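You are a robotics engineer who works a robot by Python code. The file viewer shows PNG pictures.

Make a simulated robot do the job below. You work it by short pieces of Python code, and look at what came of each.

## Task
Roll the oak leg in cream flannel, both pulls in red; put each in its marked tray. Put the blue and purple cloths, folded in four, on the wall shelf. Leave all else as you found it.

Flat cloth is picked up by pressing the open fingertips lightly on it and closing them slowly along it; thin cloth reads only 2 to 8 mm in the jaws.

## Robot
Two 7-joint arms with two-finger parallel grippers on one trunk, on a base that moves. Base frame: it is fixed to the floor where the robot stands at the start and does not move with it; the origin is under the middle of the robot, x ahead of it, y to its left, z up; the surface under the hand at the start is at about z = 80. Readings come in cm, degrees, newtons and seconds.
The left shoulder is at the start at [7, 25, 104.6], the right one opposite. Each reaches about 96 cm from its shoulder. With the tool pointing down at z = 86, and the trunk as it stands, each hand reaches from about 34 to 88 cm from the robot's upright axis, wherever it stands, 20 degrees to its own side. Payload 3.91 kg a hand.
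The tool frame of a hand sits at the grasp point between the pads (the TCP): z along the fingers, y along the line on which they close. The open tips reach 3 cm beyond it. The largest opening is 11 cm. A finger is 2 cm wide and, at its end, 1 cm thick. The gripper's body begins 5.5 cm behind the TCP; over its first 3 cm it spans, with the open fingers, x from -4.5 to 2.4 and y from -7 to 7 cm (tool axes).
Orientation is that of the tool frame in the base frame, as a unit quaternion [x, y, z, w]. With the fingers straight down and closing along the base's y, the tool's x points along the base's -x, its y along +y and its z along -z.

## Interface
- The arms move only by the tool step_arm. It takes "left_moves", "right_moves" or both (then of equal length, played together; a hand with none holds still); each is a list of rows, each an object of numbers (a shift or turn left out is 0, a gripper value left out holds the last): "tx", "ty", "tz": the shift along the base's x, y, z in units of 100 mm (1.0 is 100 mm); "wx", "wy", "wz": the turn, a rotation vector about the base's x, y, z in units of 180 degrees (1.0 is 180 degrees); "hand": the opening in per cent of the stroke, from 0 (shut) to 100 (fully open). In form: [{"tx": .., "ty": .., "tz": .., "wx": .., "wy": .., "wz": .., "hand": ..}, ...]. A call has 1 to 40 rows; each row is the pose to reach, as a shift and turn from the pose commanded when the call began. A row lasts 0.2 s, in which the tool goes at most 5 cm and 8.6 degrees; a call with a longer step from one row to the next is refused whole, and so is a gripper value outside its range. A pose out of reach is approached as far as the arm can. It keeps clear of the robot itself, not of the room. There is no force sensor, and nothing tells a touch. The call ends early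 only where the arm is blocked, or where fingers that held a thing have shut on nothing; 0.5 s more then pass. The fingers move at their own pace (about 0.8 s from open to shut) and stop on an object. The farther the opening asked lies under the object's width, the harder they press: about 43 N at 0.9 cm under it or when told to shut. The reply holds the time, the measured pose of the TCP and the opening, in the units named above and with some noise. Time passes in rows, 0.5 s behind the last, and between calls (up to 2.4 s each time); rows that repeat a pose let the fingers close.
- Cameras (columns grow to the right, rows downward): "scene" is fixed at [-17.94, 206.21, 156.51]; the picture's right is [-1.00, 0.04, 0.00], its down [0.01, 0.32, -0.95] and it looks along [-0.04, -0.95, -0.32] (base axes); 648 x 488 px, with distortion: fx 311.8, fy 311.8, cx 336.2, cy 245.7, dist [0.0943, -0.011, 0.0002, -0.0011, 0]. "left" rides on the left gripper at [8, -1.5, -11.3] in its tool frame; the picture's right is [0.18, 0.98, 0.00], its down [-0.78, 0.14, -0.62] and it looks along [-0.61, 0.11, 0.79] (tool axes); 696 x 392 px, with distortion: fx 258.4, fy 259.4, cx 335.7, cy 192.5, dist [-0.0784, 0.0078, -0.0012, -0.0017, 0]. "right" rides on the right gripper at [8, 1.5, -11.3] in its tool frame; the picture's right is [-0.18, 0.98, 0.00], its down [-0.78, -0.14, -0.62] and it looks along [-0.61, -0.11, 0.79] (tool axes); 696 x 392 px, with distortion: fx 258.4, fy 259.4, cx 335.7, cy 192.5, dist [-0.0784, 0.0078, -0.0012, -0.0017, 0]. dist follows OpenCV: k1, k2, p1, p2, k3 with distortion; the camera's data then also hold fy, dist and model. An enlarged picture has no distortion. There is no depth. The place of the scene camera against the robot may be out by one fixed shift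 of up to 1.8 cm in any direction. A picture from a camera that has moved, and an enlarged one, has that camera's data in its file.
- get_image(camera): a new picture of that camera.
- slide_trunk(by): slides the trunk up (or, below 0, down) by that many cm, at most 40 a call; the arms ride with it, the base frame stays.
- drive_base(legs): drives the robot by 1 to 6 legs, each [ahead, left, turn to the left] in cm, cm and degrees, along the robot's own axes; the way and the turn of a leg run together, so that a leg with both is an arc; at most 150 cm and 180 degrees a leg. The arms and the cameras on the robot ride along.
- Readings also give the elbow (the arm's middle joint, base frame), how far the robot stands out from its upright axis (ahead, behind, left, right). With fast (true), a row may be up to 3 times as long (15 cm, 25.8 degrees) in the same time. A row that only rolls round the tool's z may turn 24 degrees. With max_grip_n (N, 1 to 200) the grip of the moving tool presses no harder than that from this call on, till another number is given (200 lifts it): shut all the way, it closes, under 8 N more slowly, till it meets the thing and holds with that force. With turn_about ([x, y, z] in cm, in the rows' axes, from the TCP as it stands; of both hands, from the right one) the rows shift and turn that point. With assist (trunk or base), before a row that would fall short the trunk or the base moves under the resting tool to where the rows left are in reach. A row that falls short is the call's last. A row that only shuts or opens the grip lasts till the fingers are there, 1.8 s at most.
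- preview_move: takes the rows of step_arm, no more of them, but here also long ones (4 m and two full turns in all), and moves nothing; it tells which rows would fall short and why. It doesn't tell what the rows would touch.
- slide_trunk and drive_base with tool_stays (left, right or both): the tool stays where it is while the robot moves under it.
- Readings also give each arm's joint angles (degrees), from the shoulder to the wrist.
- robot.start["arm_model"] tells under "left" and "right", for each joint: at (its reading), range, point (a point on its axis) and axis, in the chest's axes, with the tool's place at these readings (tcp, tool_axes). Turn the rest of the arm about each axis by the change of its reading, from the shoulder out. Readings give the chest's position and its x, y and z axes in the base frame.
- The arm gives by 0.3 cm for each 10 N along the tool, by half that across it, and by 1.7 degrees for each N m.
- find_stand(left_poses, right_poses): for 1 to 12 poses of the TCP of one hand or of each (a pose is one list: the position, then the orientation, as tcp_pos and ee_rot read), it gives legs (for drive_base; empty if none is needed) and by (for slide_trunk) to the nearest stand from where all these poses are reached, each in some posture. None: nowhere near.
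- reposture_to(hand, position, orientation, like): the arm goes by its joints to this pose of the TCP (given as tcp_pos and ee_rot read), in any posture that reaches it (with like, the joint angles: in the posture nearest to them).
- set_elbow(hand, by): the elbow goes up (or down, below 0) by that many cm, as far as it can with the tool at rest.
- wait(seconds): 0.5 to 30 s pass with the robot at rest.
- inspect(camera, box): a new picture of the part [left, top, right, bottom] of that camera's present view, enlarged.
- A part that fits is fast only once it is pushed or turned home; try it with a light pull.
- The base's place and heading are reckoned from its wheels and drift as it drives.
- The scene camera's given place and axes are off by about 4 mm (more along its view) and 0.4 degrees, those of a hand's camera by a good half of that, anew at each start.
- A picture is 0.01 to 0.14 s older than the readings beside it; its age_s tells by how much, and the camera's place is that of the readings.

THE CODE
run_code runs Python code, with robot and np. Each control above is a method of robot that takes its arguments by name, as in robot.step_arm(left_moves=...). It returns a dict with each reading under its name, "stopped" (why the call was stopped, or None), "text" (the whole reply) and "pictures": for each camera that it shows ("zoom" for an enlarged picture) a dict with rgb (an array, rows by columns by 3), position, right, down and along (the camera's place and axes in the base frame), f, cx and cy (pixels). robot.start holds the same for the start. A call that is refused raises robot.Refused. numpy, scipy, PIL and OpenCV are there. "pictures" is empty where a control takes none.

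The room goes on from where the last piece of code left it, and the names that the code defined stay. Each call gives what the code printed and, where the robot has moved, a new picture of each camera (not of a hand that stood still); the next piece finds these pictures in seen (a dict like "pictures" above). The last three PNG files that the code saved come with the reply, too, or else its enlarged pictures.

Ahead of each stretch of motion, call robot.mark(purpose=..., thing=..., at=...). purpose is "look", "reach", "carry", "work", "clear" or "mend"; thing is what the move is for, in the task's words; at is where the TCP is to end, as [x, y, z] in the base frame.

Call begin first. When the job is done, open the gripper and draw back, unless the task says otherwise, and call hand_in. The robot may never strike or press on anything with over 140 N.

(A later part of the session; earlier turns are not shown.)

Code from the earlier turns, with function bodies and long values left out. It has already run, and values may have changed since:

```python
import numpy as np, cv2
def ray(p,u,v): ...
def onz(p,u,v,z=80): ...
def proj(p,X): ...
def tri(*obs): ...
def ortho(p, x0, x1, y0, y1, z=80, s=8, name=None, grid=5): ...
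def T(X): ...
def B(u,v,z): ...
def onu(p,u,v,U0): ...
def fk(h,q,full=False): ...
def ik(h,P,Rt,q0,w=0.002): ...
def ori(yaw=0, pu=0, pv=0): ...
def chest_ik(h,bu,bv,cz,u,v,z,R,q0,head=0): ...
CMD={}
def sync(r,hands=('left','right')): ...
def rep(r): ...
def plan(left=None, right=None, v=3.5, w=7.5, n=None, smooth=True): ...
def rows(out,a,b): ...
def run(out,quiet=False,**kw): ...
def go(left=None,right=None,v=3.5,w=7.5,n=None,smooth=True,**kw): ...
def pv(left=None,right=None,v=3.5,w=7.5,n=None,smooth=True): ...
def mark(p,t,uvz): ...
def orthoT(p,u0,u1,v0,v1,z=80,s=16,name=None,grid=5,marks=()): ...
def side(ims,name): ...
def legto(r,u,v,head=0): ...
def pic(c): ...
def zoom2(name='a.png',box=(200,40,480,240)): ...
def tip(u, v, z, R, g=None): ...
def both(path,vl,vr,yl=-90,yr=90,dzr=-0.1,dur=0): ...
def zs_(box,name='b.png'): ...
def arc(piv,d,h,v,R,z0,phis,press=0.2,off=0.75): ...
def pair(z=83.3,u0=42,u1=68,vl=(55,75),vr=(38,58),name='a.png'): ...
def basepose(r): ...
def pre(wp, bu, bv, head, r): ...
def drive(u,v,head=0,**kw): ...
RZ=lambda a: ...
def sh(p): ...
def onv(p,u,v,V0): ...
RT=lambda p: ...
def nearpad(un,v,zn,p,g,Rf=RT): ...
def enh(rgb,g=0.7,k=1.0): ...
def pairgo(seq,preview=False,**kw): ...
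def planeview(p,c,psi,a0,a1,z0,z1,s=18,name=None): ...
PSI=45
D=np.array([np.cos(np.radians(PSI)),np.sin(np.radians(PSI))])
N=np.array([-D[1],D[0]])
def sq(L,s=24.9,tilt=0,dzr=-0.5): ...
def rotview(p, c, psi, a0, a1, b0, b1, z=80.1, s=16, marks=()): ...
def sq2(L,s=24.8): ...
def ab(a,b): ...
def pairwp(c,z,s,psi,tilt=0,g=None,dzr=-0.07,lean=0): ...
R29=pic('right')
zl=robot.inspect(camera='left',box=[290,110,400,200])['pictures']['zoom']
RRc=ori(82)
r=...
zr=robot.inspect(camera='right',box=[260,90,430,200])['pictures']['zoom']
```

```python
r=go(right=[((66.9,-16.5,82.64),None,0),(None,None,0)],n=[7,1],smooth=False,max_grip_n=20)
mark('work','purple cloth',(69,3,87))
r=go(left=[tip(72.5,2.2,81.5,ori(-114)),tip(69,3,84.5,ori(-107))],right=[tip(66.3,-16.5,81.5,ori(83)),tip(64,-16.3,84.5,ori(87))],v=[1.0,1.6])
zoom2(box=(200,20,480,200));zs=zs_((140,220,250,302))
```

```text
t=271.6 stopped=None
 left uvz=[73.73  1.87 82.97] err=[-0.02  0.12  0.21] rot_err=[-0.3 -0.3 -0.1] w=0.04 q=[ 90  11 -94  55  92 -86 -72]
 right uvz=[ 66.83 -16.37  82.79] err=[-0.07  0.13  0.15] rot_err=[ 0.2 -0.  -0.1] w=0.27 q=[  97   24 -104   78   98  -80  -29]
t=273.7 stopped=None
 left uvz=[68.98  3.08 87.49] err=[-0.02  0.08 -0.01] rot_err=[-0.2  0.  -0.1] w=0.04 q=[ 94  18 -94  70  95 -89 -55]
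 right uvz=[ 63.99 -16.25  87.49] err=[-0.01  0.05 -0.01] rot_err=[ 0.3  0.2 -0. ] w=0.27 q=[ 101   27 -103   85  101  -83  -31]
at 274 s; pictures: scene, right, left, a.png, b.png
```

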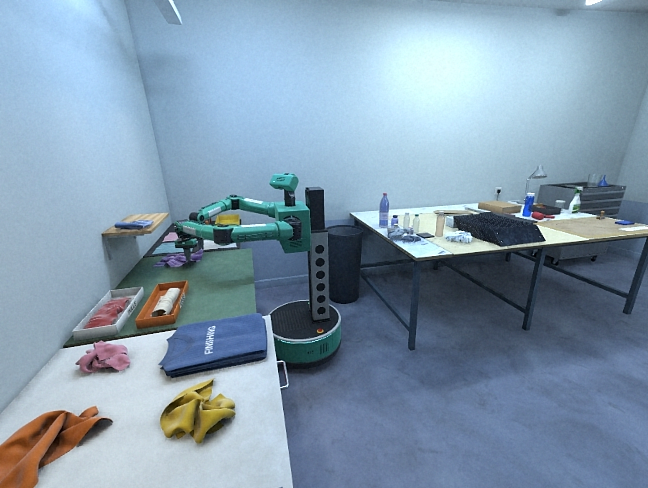

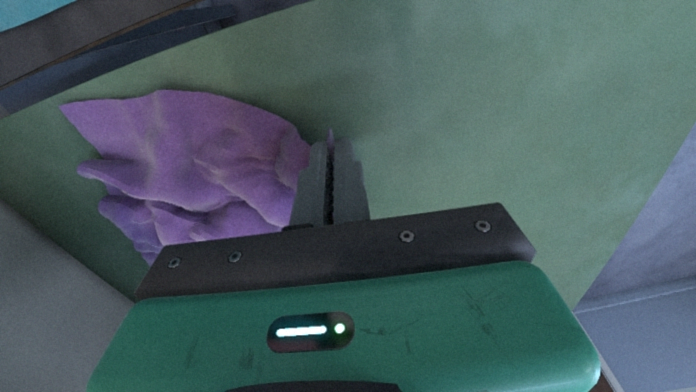

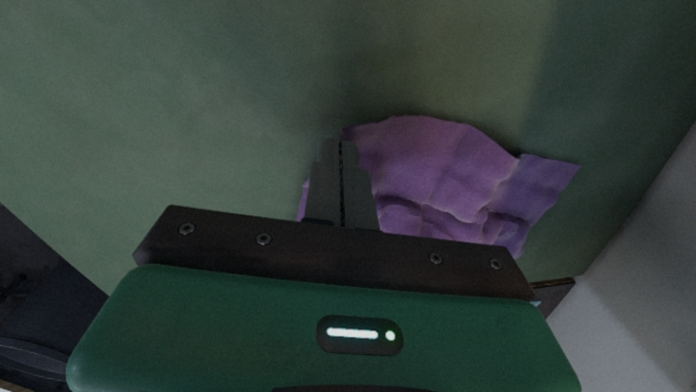

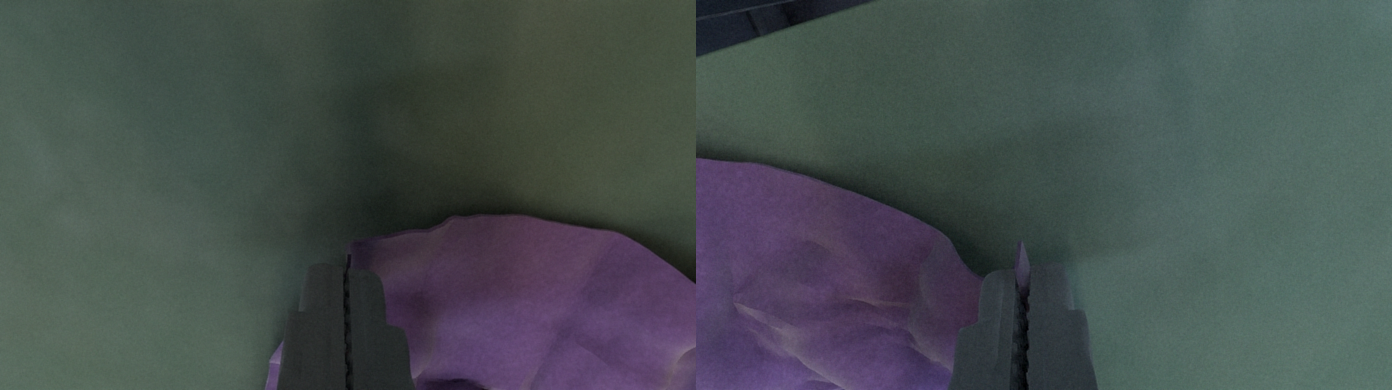

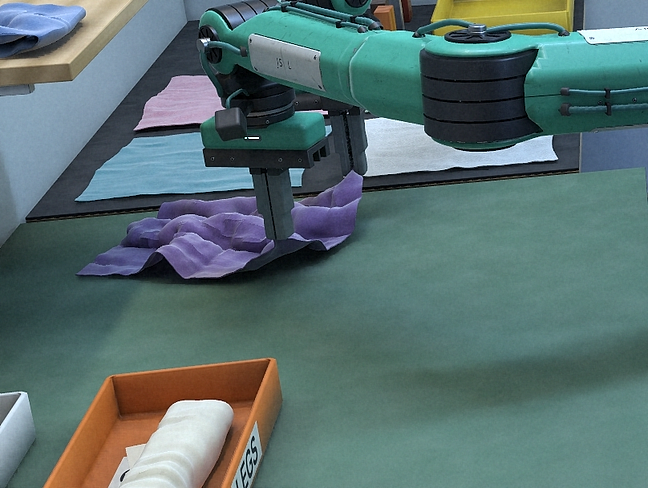

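```python
mark('work','purple cloth',(41.4,3.1,114))
seq=[((60,-6),93,21,5),((54,-5.5),103,22,27),((49.5,-5),111,23,45)]
r=pairgo(seq,v=2.8)
r=robot.wait(seconds=0.5)
zs=zs_((160,190,280,280));L30=pic('left');R30=pic('right')
tr=CMD['right'][0]+3*CMD['right'][1].apply([0,0,1]);print(proj(sh(zs),tr))
planeview(sh(zs),(49.5,-5),45,-20,20,78,118,name='a.png')
```

```text
t=277.2 stopped=None
 left uvz=[ 41.3    3.21 114.16] err=[-0.07  0.08  0.16] rot_err=[ 0.3 -0.   0.3] w=0.04 q=[ 124   29  -83  107  125 -102   39]
 right uvz=[ 57.56 -13.01 114.01] err=[-0.07  0.12  0.08] rot_err=[-0.3 -0.2  0.3] w=0.27 q=[ 119   23  -90   81  115 -105  -74]
[[241.19 120.86]]
at 278 s; pictures: scene, right, left, b.png, a.png
```

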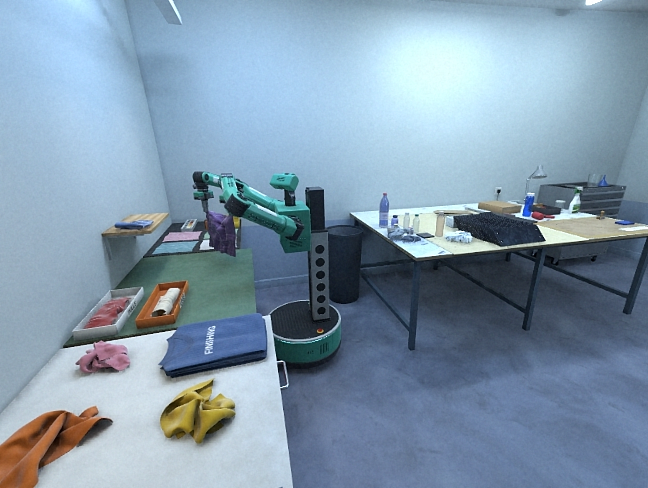

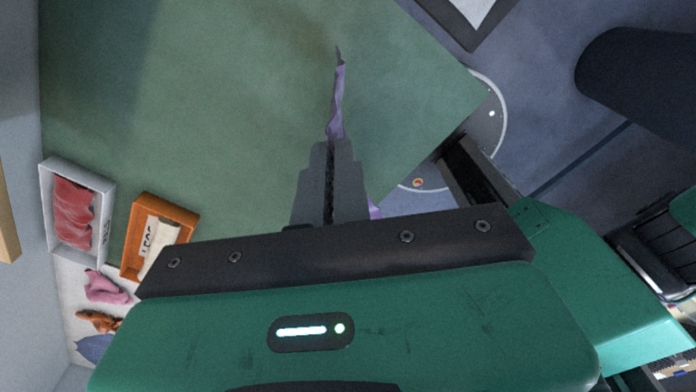

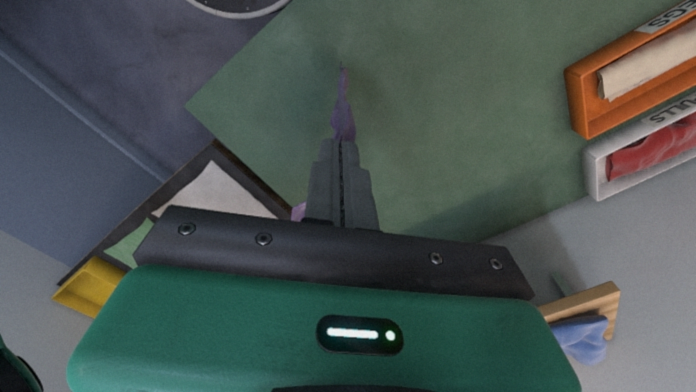

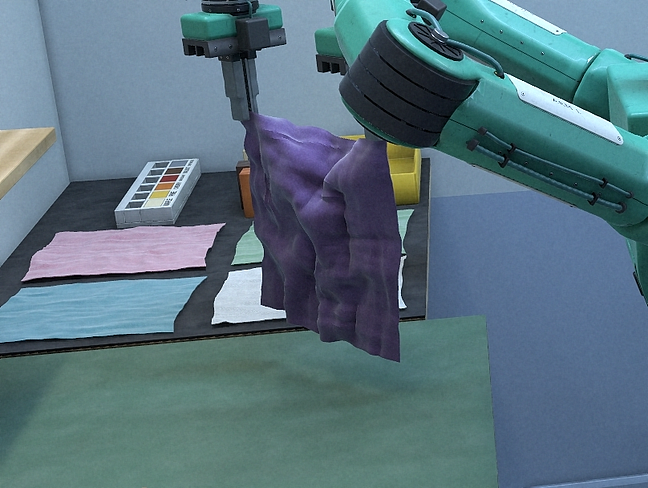

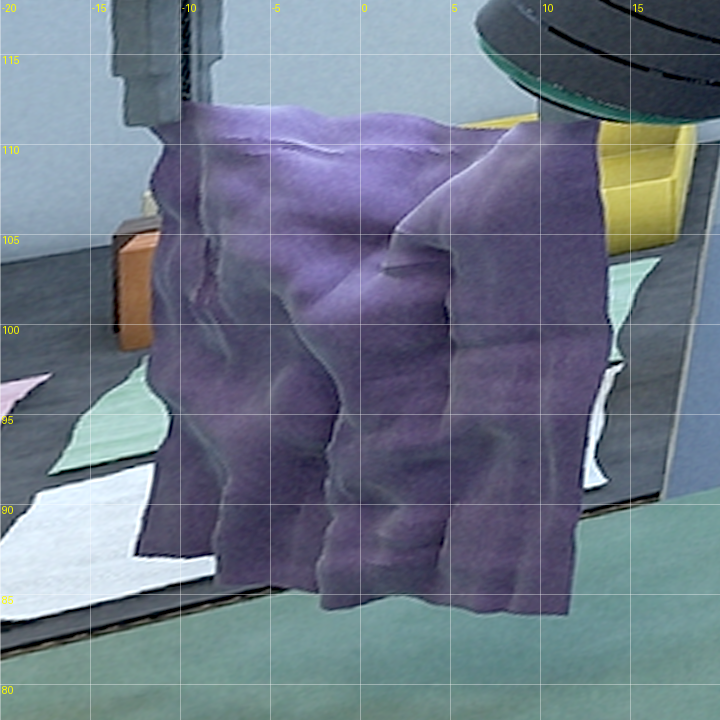

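```python
P0=np.array([49.5,-5.])
def toab(X): t=T(X);d=t[:2]-P0;return np.array([d@D,d@N,t[2]])
for nm,(X,e) in dict(br=tri((sh(zs),261,303),(R30,337,45)),bl=tri((sh(zs),399,361),(L30,341,62))).items(): print(nm,toab(X),e)
```

```text
br [ -0.97 -14.12  86.66] [0.2485290902780084, 0.2485290902780159]
bl [ 0.79 12.19 84.31] [0.12556959100379125, 0.12556959100378287]
at 278 s; pictures: none, as the robot has not moved
```

```python
mark('work','purple cloth',(53.7,17,92.8))
seq=[(tuple(P0+a*D),z,s,PSI,0,None,-1.8) for a,z,s in [(-3.5,108.9,24.6),(-1.7,106,25),(3,102,25.1),(8,98,25.1),(13,94,25.1),(18.5,89.8,25.1)]]
r=pairgo(seq,v=1.7)
zs=zs_((150,225,270,315));L31=pic('left');R31=pic('right')
side([rotview(L31,P0,PSI,-10,24,-4,22),rotview(R31,P0,PSI,-10,24,-22,4),rotview(sh(zs),P0,PSI,-10,24,-22,22)],'a.png')
```

```text
t=284.1 stopped=None
 left uvz=[53.67 17.1  92.8 ] err=[-0.03  0.15  0.  ] rot_err=[-0.   0.2 -0. ] w=0.04 q=[104  47 -96 108 100 -91  16]
 right uvz=[71.39 -0.67 91.07] err=[-0.07  0.13  0.07] rot_err=[-0.2 -0.1  0.4] w=0.27 q=[ 99   0 -98  50 101 -90 -86]
at 284 s; pictures: scene, right, left, b.png, a.png
```

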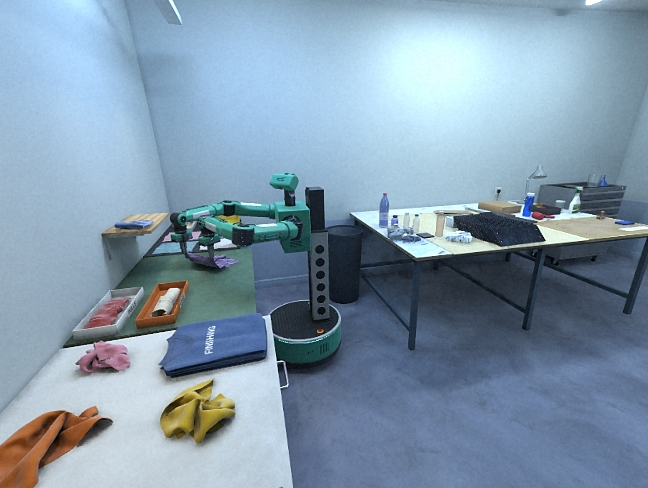

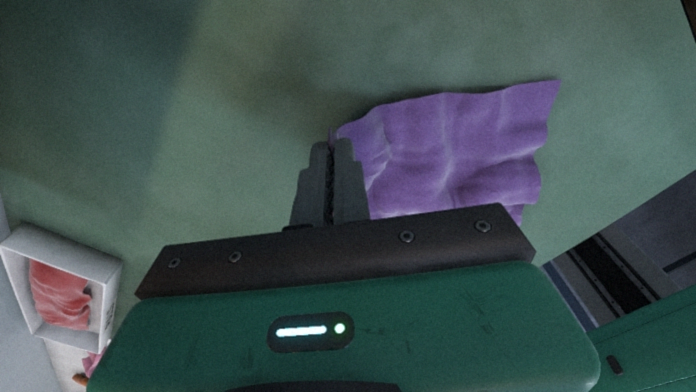

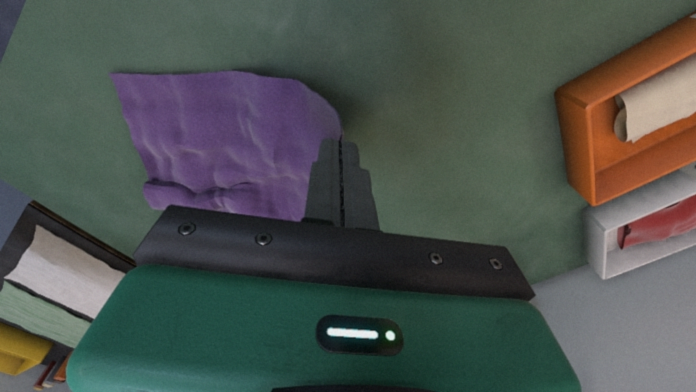

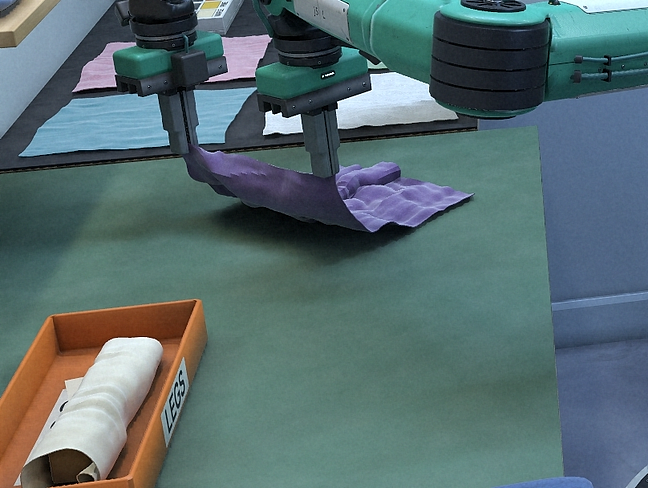

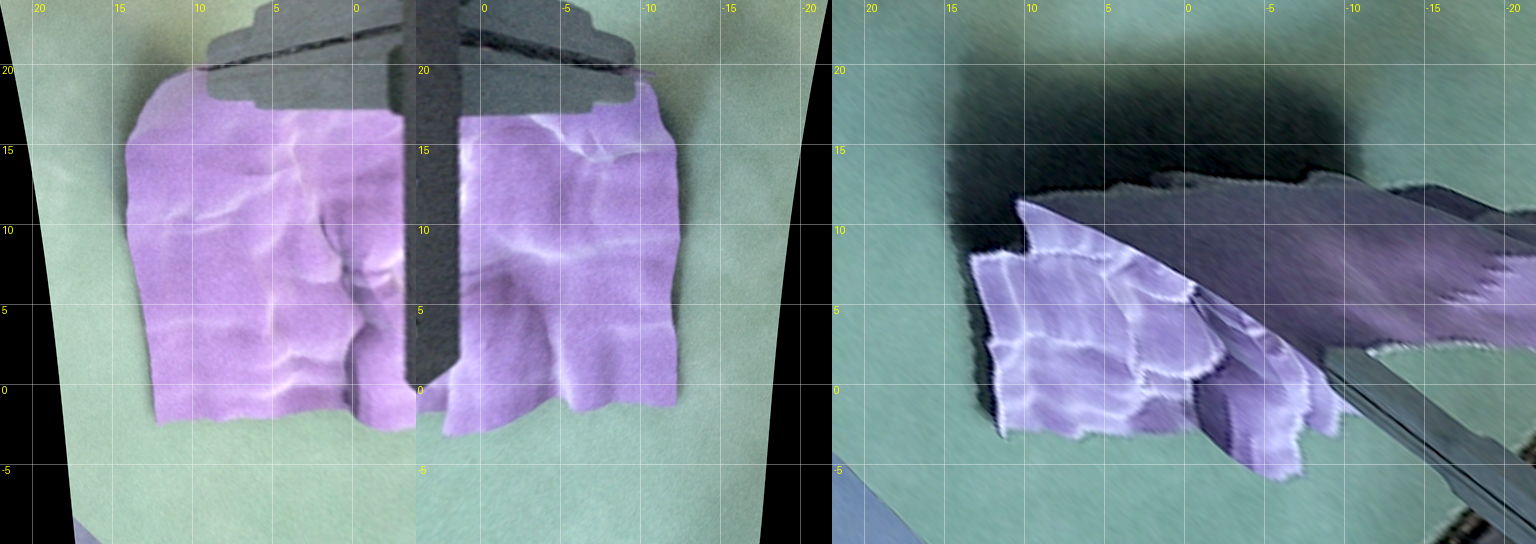

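```python
seq=sq2([(15,0.2,91.7,46,-1.7),(10.5,0.3,91.5,47.5,-1.5),(5.3,0.3,88.2,49.5,-1.1),(1.5,0.2,84.0,51,-0.5),(0.4,0.2,81.8,51.3,-0.1)],s=25.0)
mark('work','purple cloth',(40,3,83))
r=pairgo(seq,v=1.6)
zs=zs_((160,228,260,303));L32=pic('left');R32=pic('right')
side([rotview(L32,P0,PSI,-10,18,-2,20,s=20),rotview(R32,P0,PSI,-10,18,-20,2,s=20),rotview(sh(zs),P0,PSI,-10,18,-20,20,s=20)],'a.png')
print(toab(CMD['left'][0]),toab(CMD['right'][0]))
```

```text
t=288.3 stopped=None
 left uvz=[39.8   3.33 84.84] err=[-0.09  0.09  0.04] rot_err=[0.2 0.1 0. ] w=0.04 q=[  99   31 -100  127   93  -81   56]
 right uvz=[ 59.33 -12.38  84.7 ] err=[-0.06  0.01  0.  ] rot_err=[-0.2  0.1  0.2] w=0.27 q=[  98   26 -102   93   97  -81  -76]
[-0.97 12.62 84.8 ] [  1.77 -12.22  84.7 ]
at 288 s; pictures: scene, right, left, b.png, a.png
```

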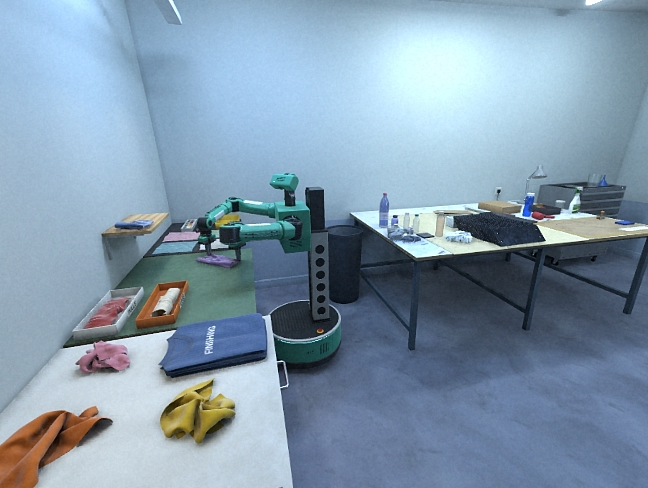

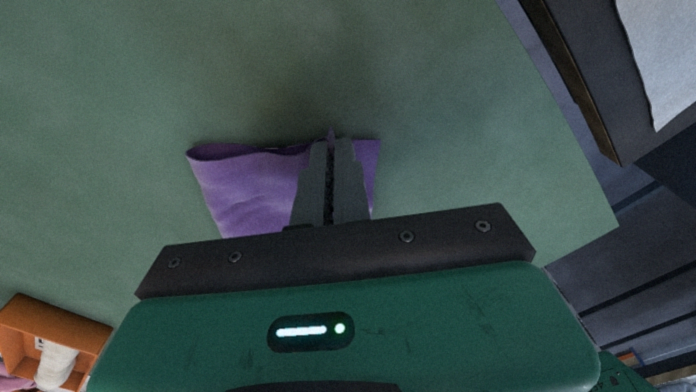

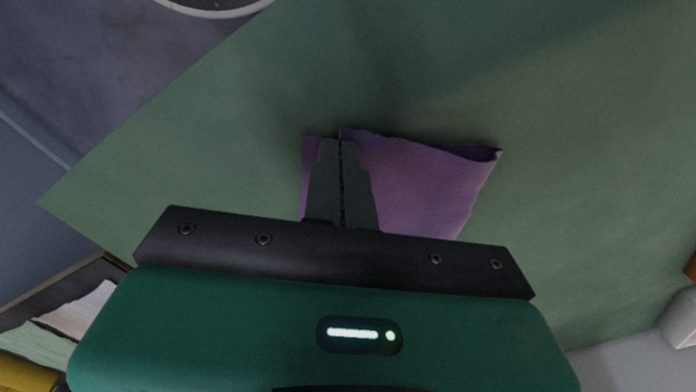

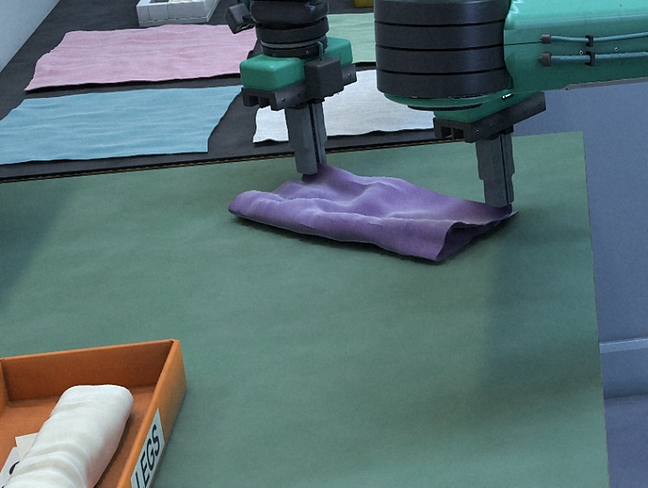

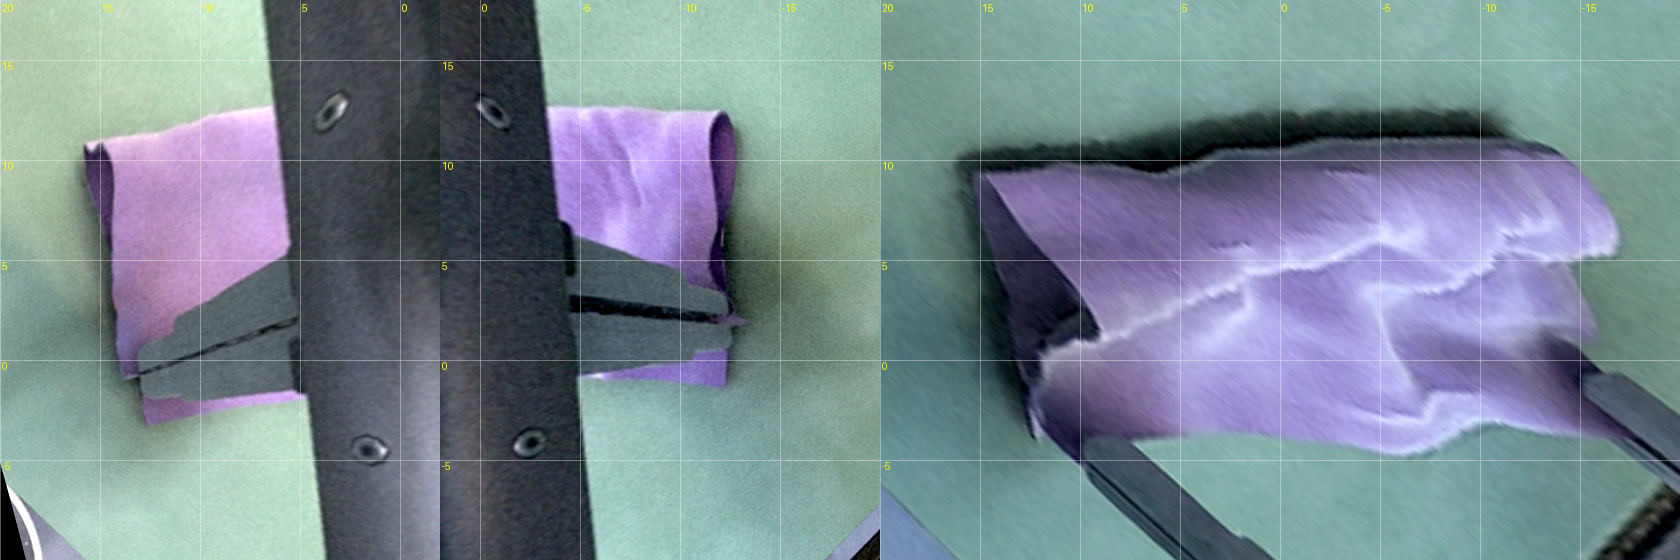

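```python
Rl=RZ(51)*ori(-90);Rr_=RZ(48)*ori(90)
r=go(left=[tip(*ab(-1.9,12.4),80.05,Rl)],right=[tip(*ab(1.5,-12.1),79.88,Rr_)],n=[3],quiet=True)
mark('clear','purple cloth',(39,2,89))
r=go(left=[tip(*ab(-3.1,12.3),80.25,Rl,2.4),tip(*ab(-4.3,12.2),80.5,Rl,2.4),tip(*ab(-3.5,12),86.5,Rl,4.5)],right=[tip(*ab(0.2,-12.2),79.92,Rr_,2.7),tip(*ab(-1.2,-12.25),80.9,Rr_,2.7),tip(*ab(0,-12),86.5,Rr_,4.5)],n=[5,2,4],smooth=False)
zs=zs_((160,228,260,303));L33=pic('left');R33=pic('right')
side([rotview(L33,P0,PSI,-10,18,-4,20,s=20),rotview(R33,P0,PSI,-10,18,-20,4,s=20),rotview(sh(zs),P0,PSI,-10,18,-20,20,s=20)],'a.png')
```

```text
STOPPED time_s: 289.4
left_tcp_pos: [37.73, 11.24, 83.16]
left_ee_rot: [0.227, 0.974, 0.001, -0.002]
left_grip_width: 0.0
left_joint angles: [98.2, 29.6, -102.0, 126.9, 90.8, -79.6, 57.3]
left_elbow: [31.21, 46.99, 109.1]
right_tcp_pos: [60.34, 1.08, 82.92]
right_ee_rot: [0.969, -0.249, -0.001, 0.002]
right_grip_width: 0.27
right_joint angles: [96.9, 26.0, -102.7, 93.4, 95.6, -80.1, -71.9]
right_elbow: [51.31, -34.41, 108.4]
left joints allow a turn about the tool's z of: [220.0, -110.0]
right joints allow a turn about the tool's z of: [260.0, -100.0]
trunk travel left (down, up): [-48.0, 46.0]
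robot x, y, heading: [-0.57, -4.85, 13.1]
stands out: [68.0, 29.0, 50.0, 48.0]
chest position: [-0.02, -4.43, 104.43]
chest axes: [[0.9741, 0.226, -0.0041], [-0.226, 0.9741, 0.0], [0.004, 0.001, 1.0]]
stopped in row 3 (left hand): the held thing left the tool; the commanded pose is now the measured one
t=289.4 stopped=stopped in row 3 (left hand): the held thing left the tool; the commanded pose is now the measured one
 left uvz=[39.29  2.46 83.16] err=[-0.1   0.04  0.11] rot_err=[ 0.2  0.2 -0.2] w=0.00 q=[  98   30 -102  127   91  -80   57]
 right uvz=[ 59.04 -12.52  82.92] err=[-0.08 -0.03  0.04] rot_err=[-0.2  0.2  0.2] w=0.27 q=[  97   26 -103   93   96  -80  -72]
Traceback (most recent call last):
  File "code99", line 3, in <module>
    r=go(left=[tip(*ab(-1.9,12.4),80.05,Rl)],right=[tip(*ab(1.5,-12.1),79.88,Rr_)],n=[3],quiet=True)
  File "code7", line 61, in go
    def go(left=None,right=None,v=3.5,w=7.5,n=None,smooth=True,**kw): return run(plan(left,right,v,w,n,smooth),**kw)
                                                                             ~~~^^^^^^^^^^^^^^^^^^^^^^^^^^^^^^^^^^^^
  File "code7", line 57, in run
    print('STOPPED',r['text']);rep(r);sync(r,out.keys());raise RuntimeError('stopped')
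                                                         ^^^^^^^^^^^^^^^^^^^^^^^^^^^^^
RuntimeError: stopped
at 290 s; pictures: scene, right, left
```

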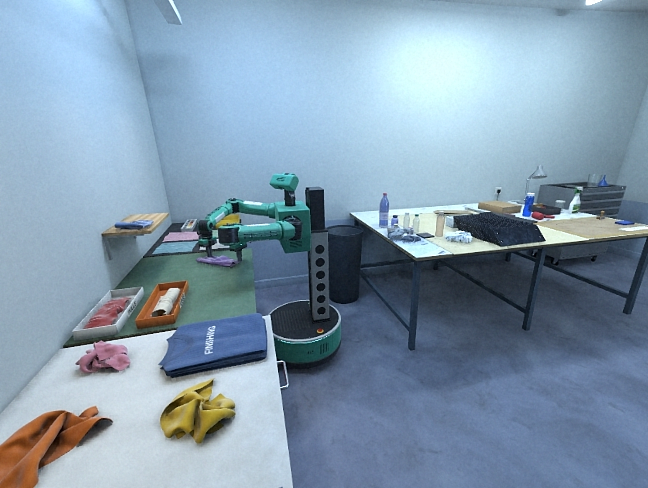

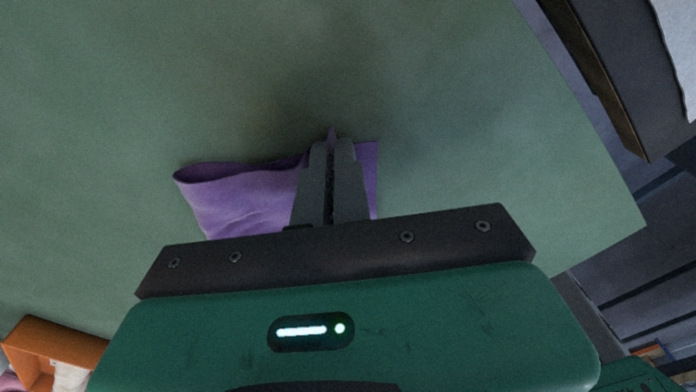

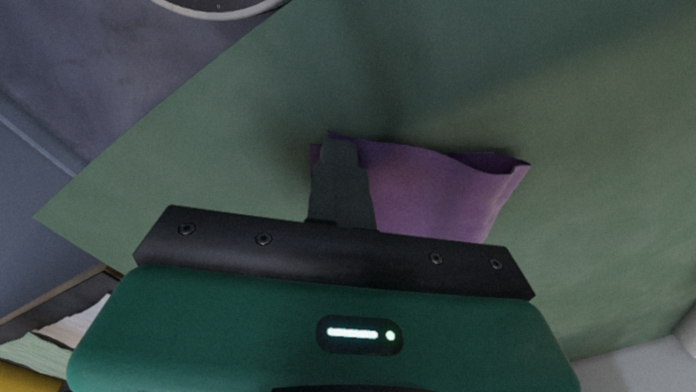

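```python
mark('clear','purple cloth',(39,2,89))
r=go(left=[tip(*ab(-1.9,12.4),81.5,Rl,0.6),tip(*ab(-2.0,12.3),83,Rl,2.4),tip(*ab(-2,12),86.5,Rl,4.5)],right=[tip(*ab(0.2,-12.2),79.92,Rr_,2.7),tip(*ab(-1.2,-12.25),80.9,Rr_,2.7),tip(*ab(0,-12),86.5,Rr_,4.5)],n=[5,2,4],smooth=False)
zs=zs_((160,228,260,303));L33=pic('left');R33=pic('right')
side([rotview(L33,P0,PSI,-10,18,-4,20,s=20),rotview(R33,P0,PSI,-10,18,-20,4,s=20),rotview(sh(zs),P0,PSI,-10,18,-20,20,s=20)],'a.png')
```

```text
t=292.8 stopped=None
 left uvz=[39.63  2.12 89.52] err=[0.03 0.05 0.02] rot_err=[0.  0.  0.2] w=4.48 q=[103  30 -96 126  99 -84  56]
 right uvz=[ 57.99 -13.42  89.4 ] err=[ 0.    0.07 -0.1 ] rot_err=[-0.2 -0.   0. ] w=4.52 q=[ 102   28 -100   96  100  -85  -72]
at 293 s; pictures: scene, right, left, b.png, a.png
```

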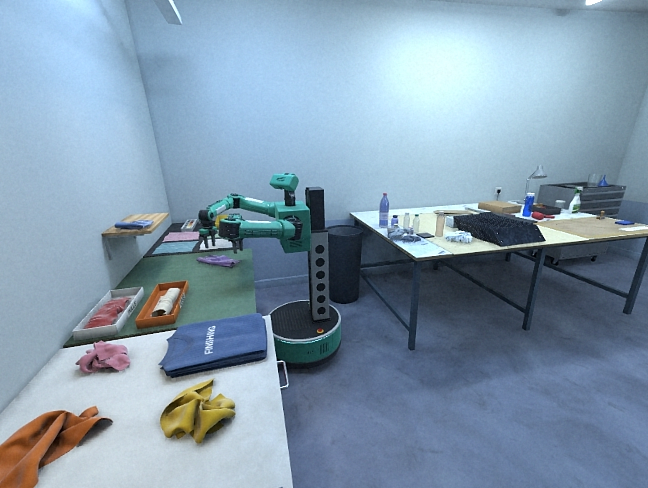

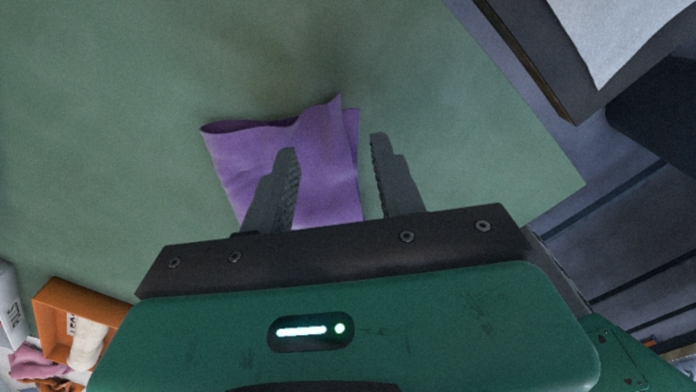

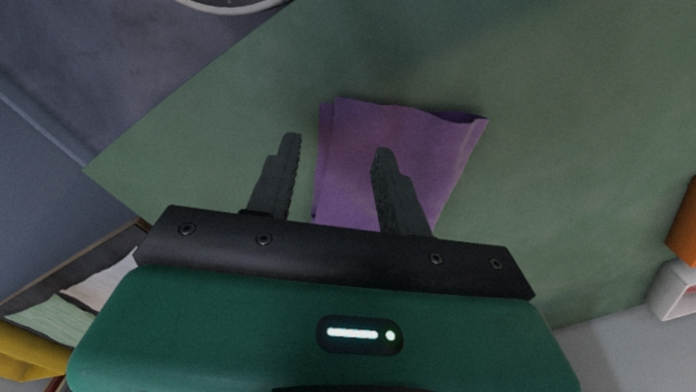

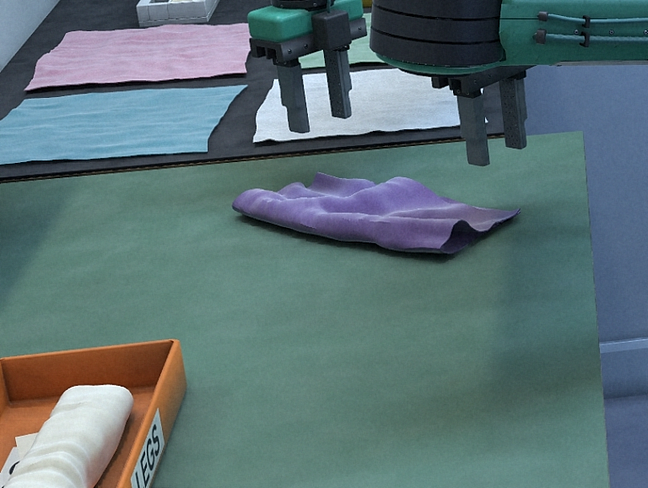

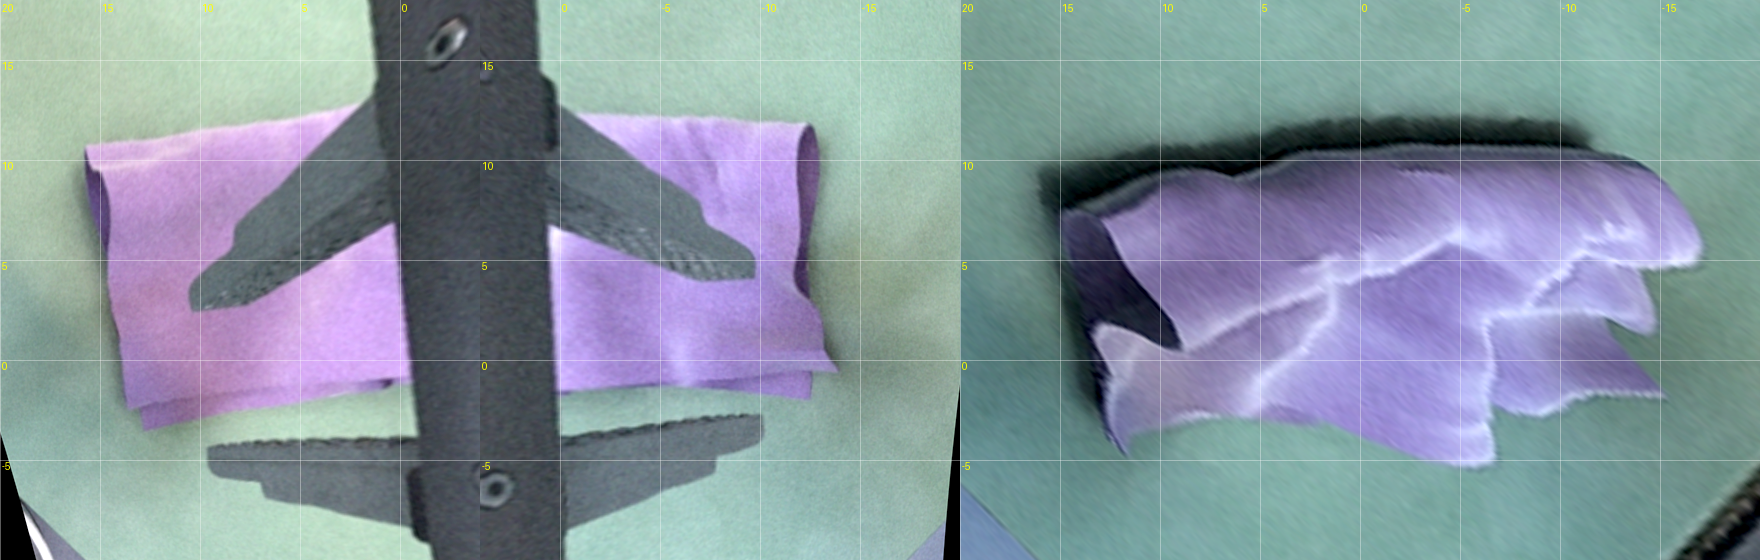

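```python
Cm=np.array(ab(5.5,0.7));PS2=-39
mark('reach','purple cloth',(56,2.5,83))
seq=[((51,-3),86.7,19,8,0,4.8,-0.07,3),(Cm,85,9.2,PS2,0,5.0,-0.07,7)]
r=pairgo(seq,v=3)
zs=zs_((160,215,270,297));L34=pic('left');R34=pic('right')
mk=[toab(B(*w[0])+3*w[1].apply([0,0,1]))[:2] for w in pairwp(*seq[-1])];print(mk)
side([rotview(L34,P0,PSI,-8,18,-18,20,s=18,marks=mk),rotview(R34,P0,PSI,-8,18,-18,20,s=18,marks=mk)],'a.png')
```

```text
t=296.0 stopped=None
 left uvz=[56.    3.27 87.98] err=[-0.02  0.02  0.  ] rot_err=[-0.3  0.3  0.2] w=5.09 q=[ 94  29 -92  97 100 -86 -61]
 right uvz=[49.74 -4.36 87.9 ] err=[-0.03  0.11 -0.01] rot_err=[-0.  -0.  -0.1] w=5.13 q=[ 105   22 -103  109   97  -73   34]
[array([10.07,  1.18]), array([0.93, 0.22])]
at 296 s; pictures: scene, right, left, b.png, a.png
```

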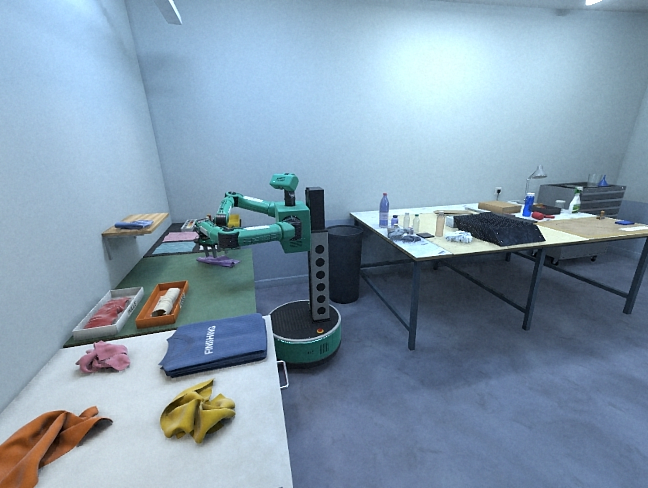

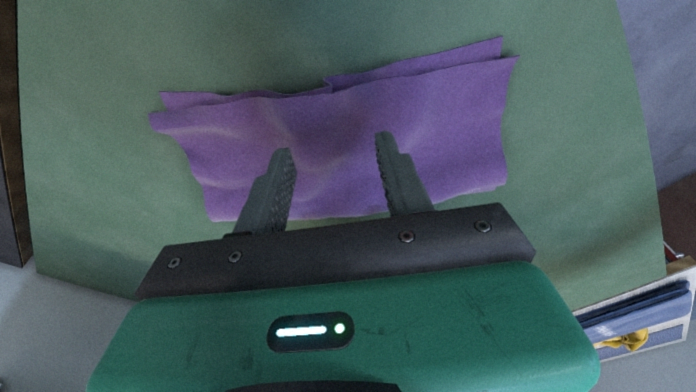

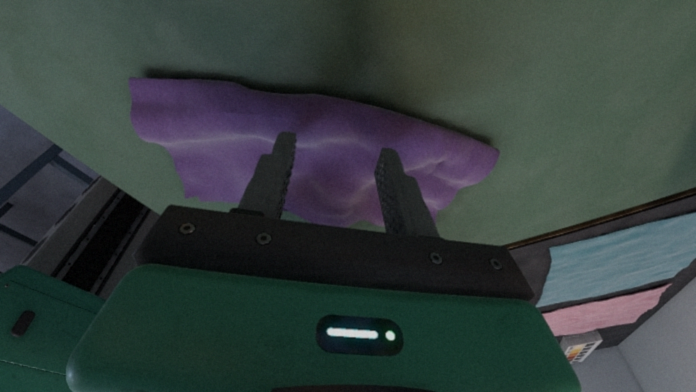

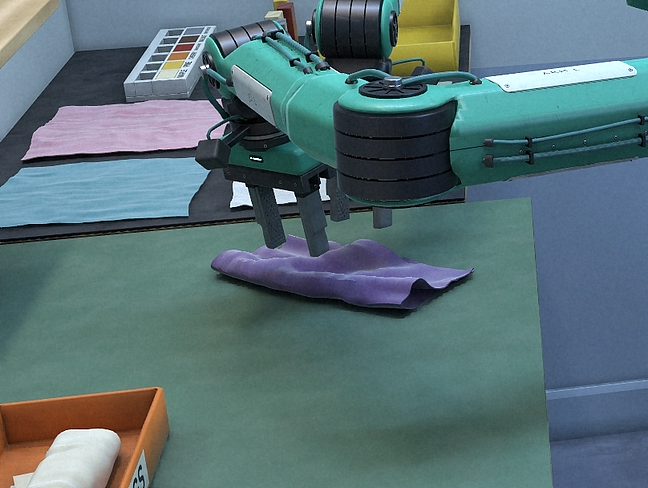

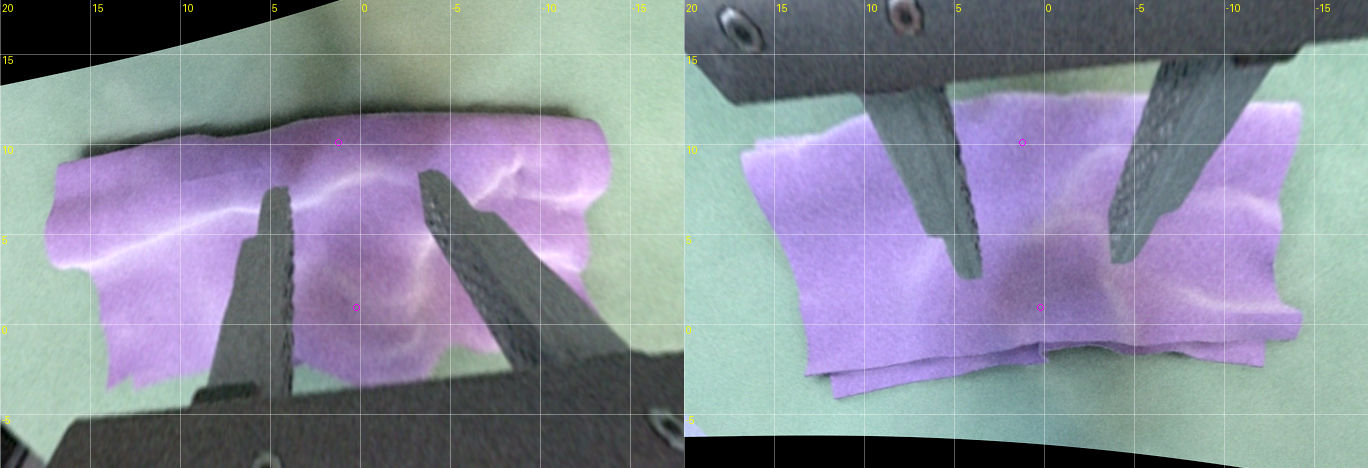

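```python
Cm=np.array(ab(5.15,0.55))
r=pairgo([(Cm,82.8,9.0,PS2,0,7.0,-0.07,7),(Cm,79.95,9.0,PS2,0,7.0,-0.08,7)],n=[3,3])
```

```text
t=297.7 stopped=None
 left uvz=[55.8   2.84 83.03] err=[-0.02  0.03  0.1 ] rot_err=[0.1 0.2 0.1] w=6.99 q=[ 91  29 -94  97  96 -83 -61]
 right uvz=[49.66 -4.62 82.95] err=[-0.03  0.13  0.1 ] rot_err=[-0.2  0.  -0.1] w=6.99 q=[ 102   21 -107  109   92  -69   36]
at 298 s; pictures: scene, right, left
```

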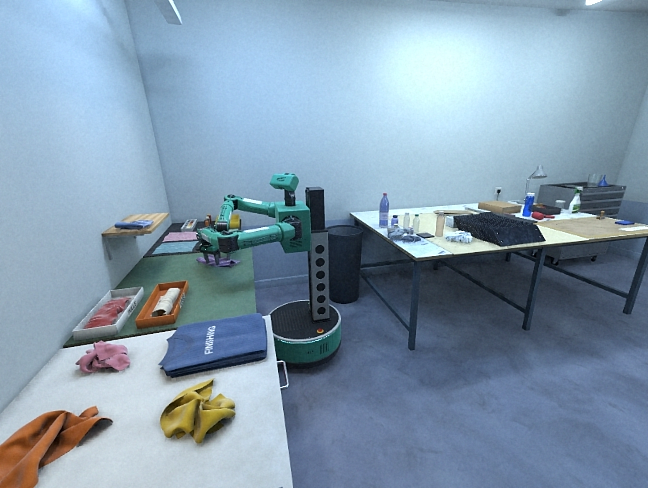

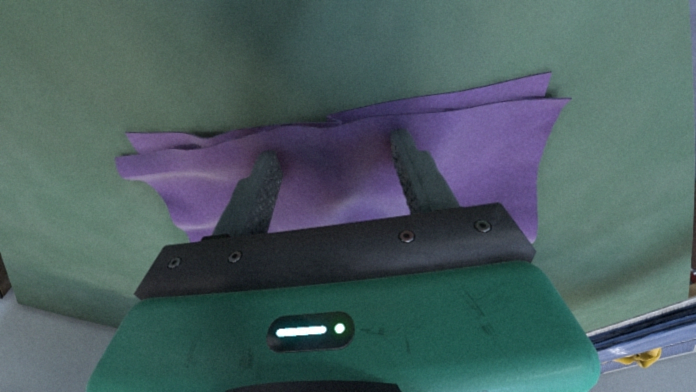

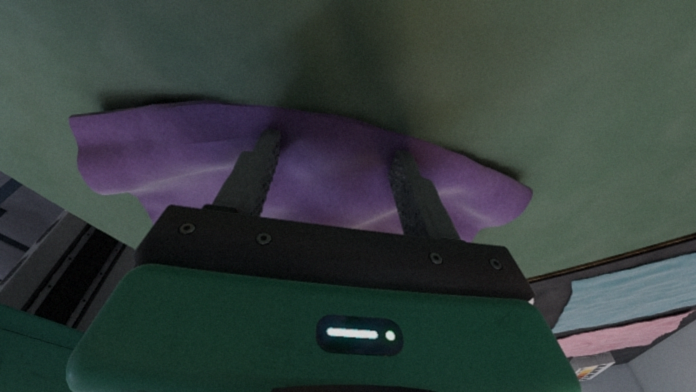

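```python
mark('work','purple cloth',(55.2,2.2,83))
Cm2=Cm-0.9*D
r=pairgo([(Cm2,79.88,9.0,PS2,0,0,-0.08,7),(Cm2,79.88,9.0,PS2,0,0,-0.08,7)],n=[11,1],smooth=False,max_grip_n=22)
zoom2(box=(150,20,530,234));zs=zs_((160,228,260,303))
```

```text
t=303.0 stopped=None
 left uvz=[55.23  2.18 83.09] err=[0.05 0.01 0.23] rot_err=[-0.2 -0.   0. ] w=0.34 q=[ 90  28 -94  98  96 -82 -60]
 right uvz=[49.11 -5.19 82.98] err=[0.06 0.2  0.2 ] rot_err=[ 0.3 -0.2 -0.1] w=1.29 q=[ 102   22 -107  110   91  -69   36]
at 303 s; pictures: scene, right, left, a.png, b.png
```

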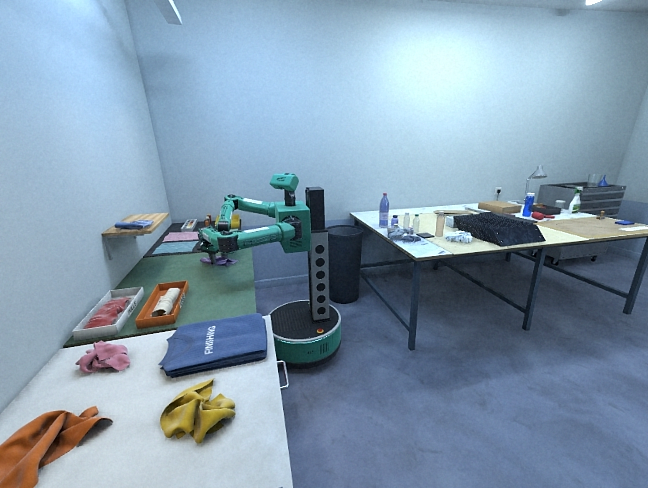

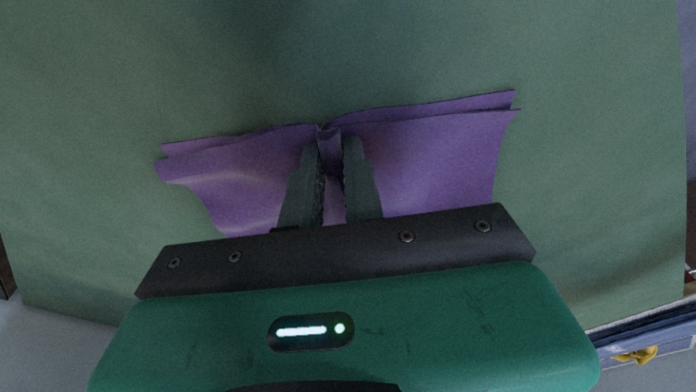

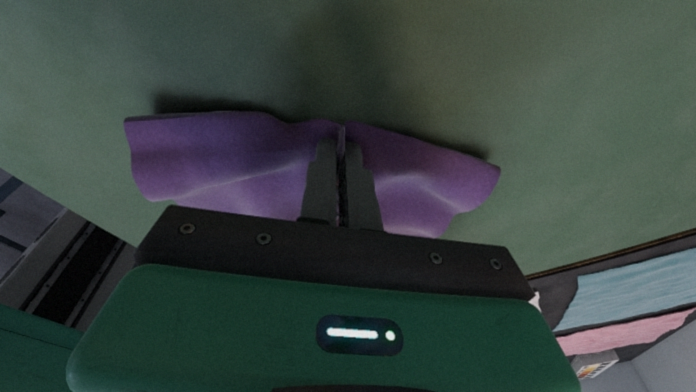

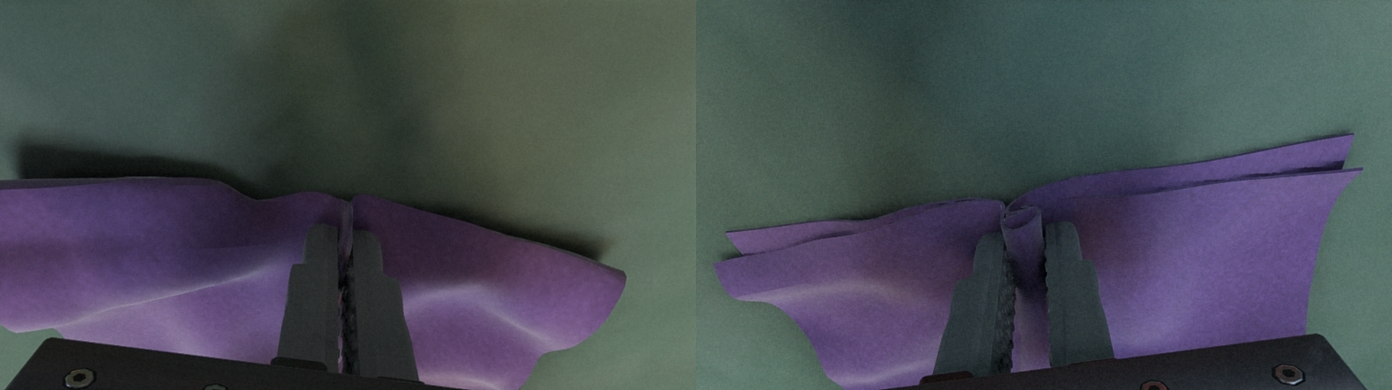

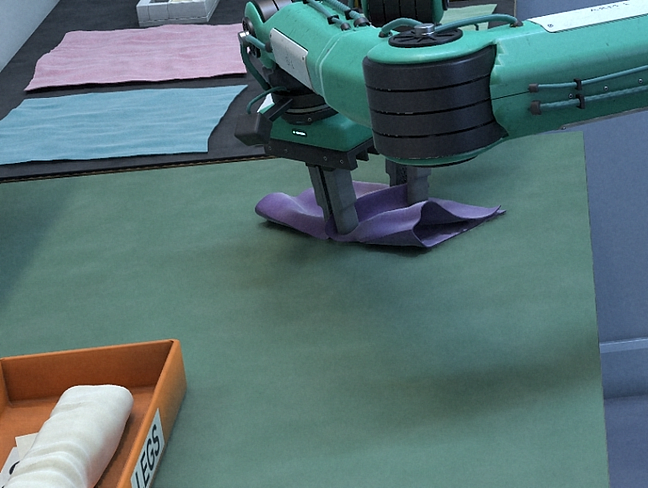

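```python
mark('carry','purple cloth',(83,-3,113))
r=pairgo([(Cm2,83,9.0,PS2,0,0,-0.08,7),(Cm2,88.5,9.2,PS2,0,0,-0.08,7),((54,-4),96,9.3,-25,5,0,-0.08,7)],v=[0.9,1.6,2.0])
r=robot.slide_trunk(by=20);sync(r);rep(r)
seq=[((63,-6),121,9.3,-8,28,0,-0.1,7),((89,-8),124.5,9.3,0,70,0,-0.1,7)]
r=pairgo(seq,v=2.8)
zs=zs_((95,170,195,245));L35=pic('left');R35=pic('right')
```

```text
t=306.5 stopped=None
 left uvz=[55.9   0.59 98.98] err=[ 0.01 -0.06  0.01] rot_err=[-0.   0.1  0.1] w=0.34 q=[103  27 -87  97 104 -89 -44]
 right uvz=[51.66 -8.33 98.86] err=[ 0.01  0.1  -0.03] rot_err=[ 0.2 -0.1  0.1] w=0.53 q=[113  27 -97 107 104 -82  14]
t=309.7 stopped=None
 left uvz=[ 55.89   0.58 118.87] err=[0. 0. 0.] rot_err=[0. 0. 0.] w=0.34 q=[104  27 -88  97 104 -88 -44]
 right uvz=[ 51.71  -8.33 118.77] err=[0. 0. 0.] rot_err=[0. 0. 0.] w=0.53 q=[113  27 -97 107 104 -82  14]
t=313.1 stopped=None
 left uvz=[ 86.26  -3.09 125.59] err=[ 0.05 -0.11  0.07] rot_err=[-0.2 -0.1 -0.2] w=0.34 q=[101  13 -96  68  38 -49 -16]
 right uvz=[ 86.15 -12.9  125.48] err=[-0.06  0.12  0.06] rot_err=[-0.   0.4 -0.2] w=0.53 q=[ 106   21 -105   73   42  -44  -13]
at 314 s; pictures: scene, right, left, b.png
```

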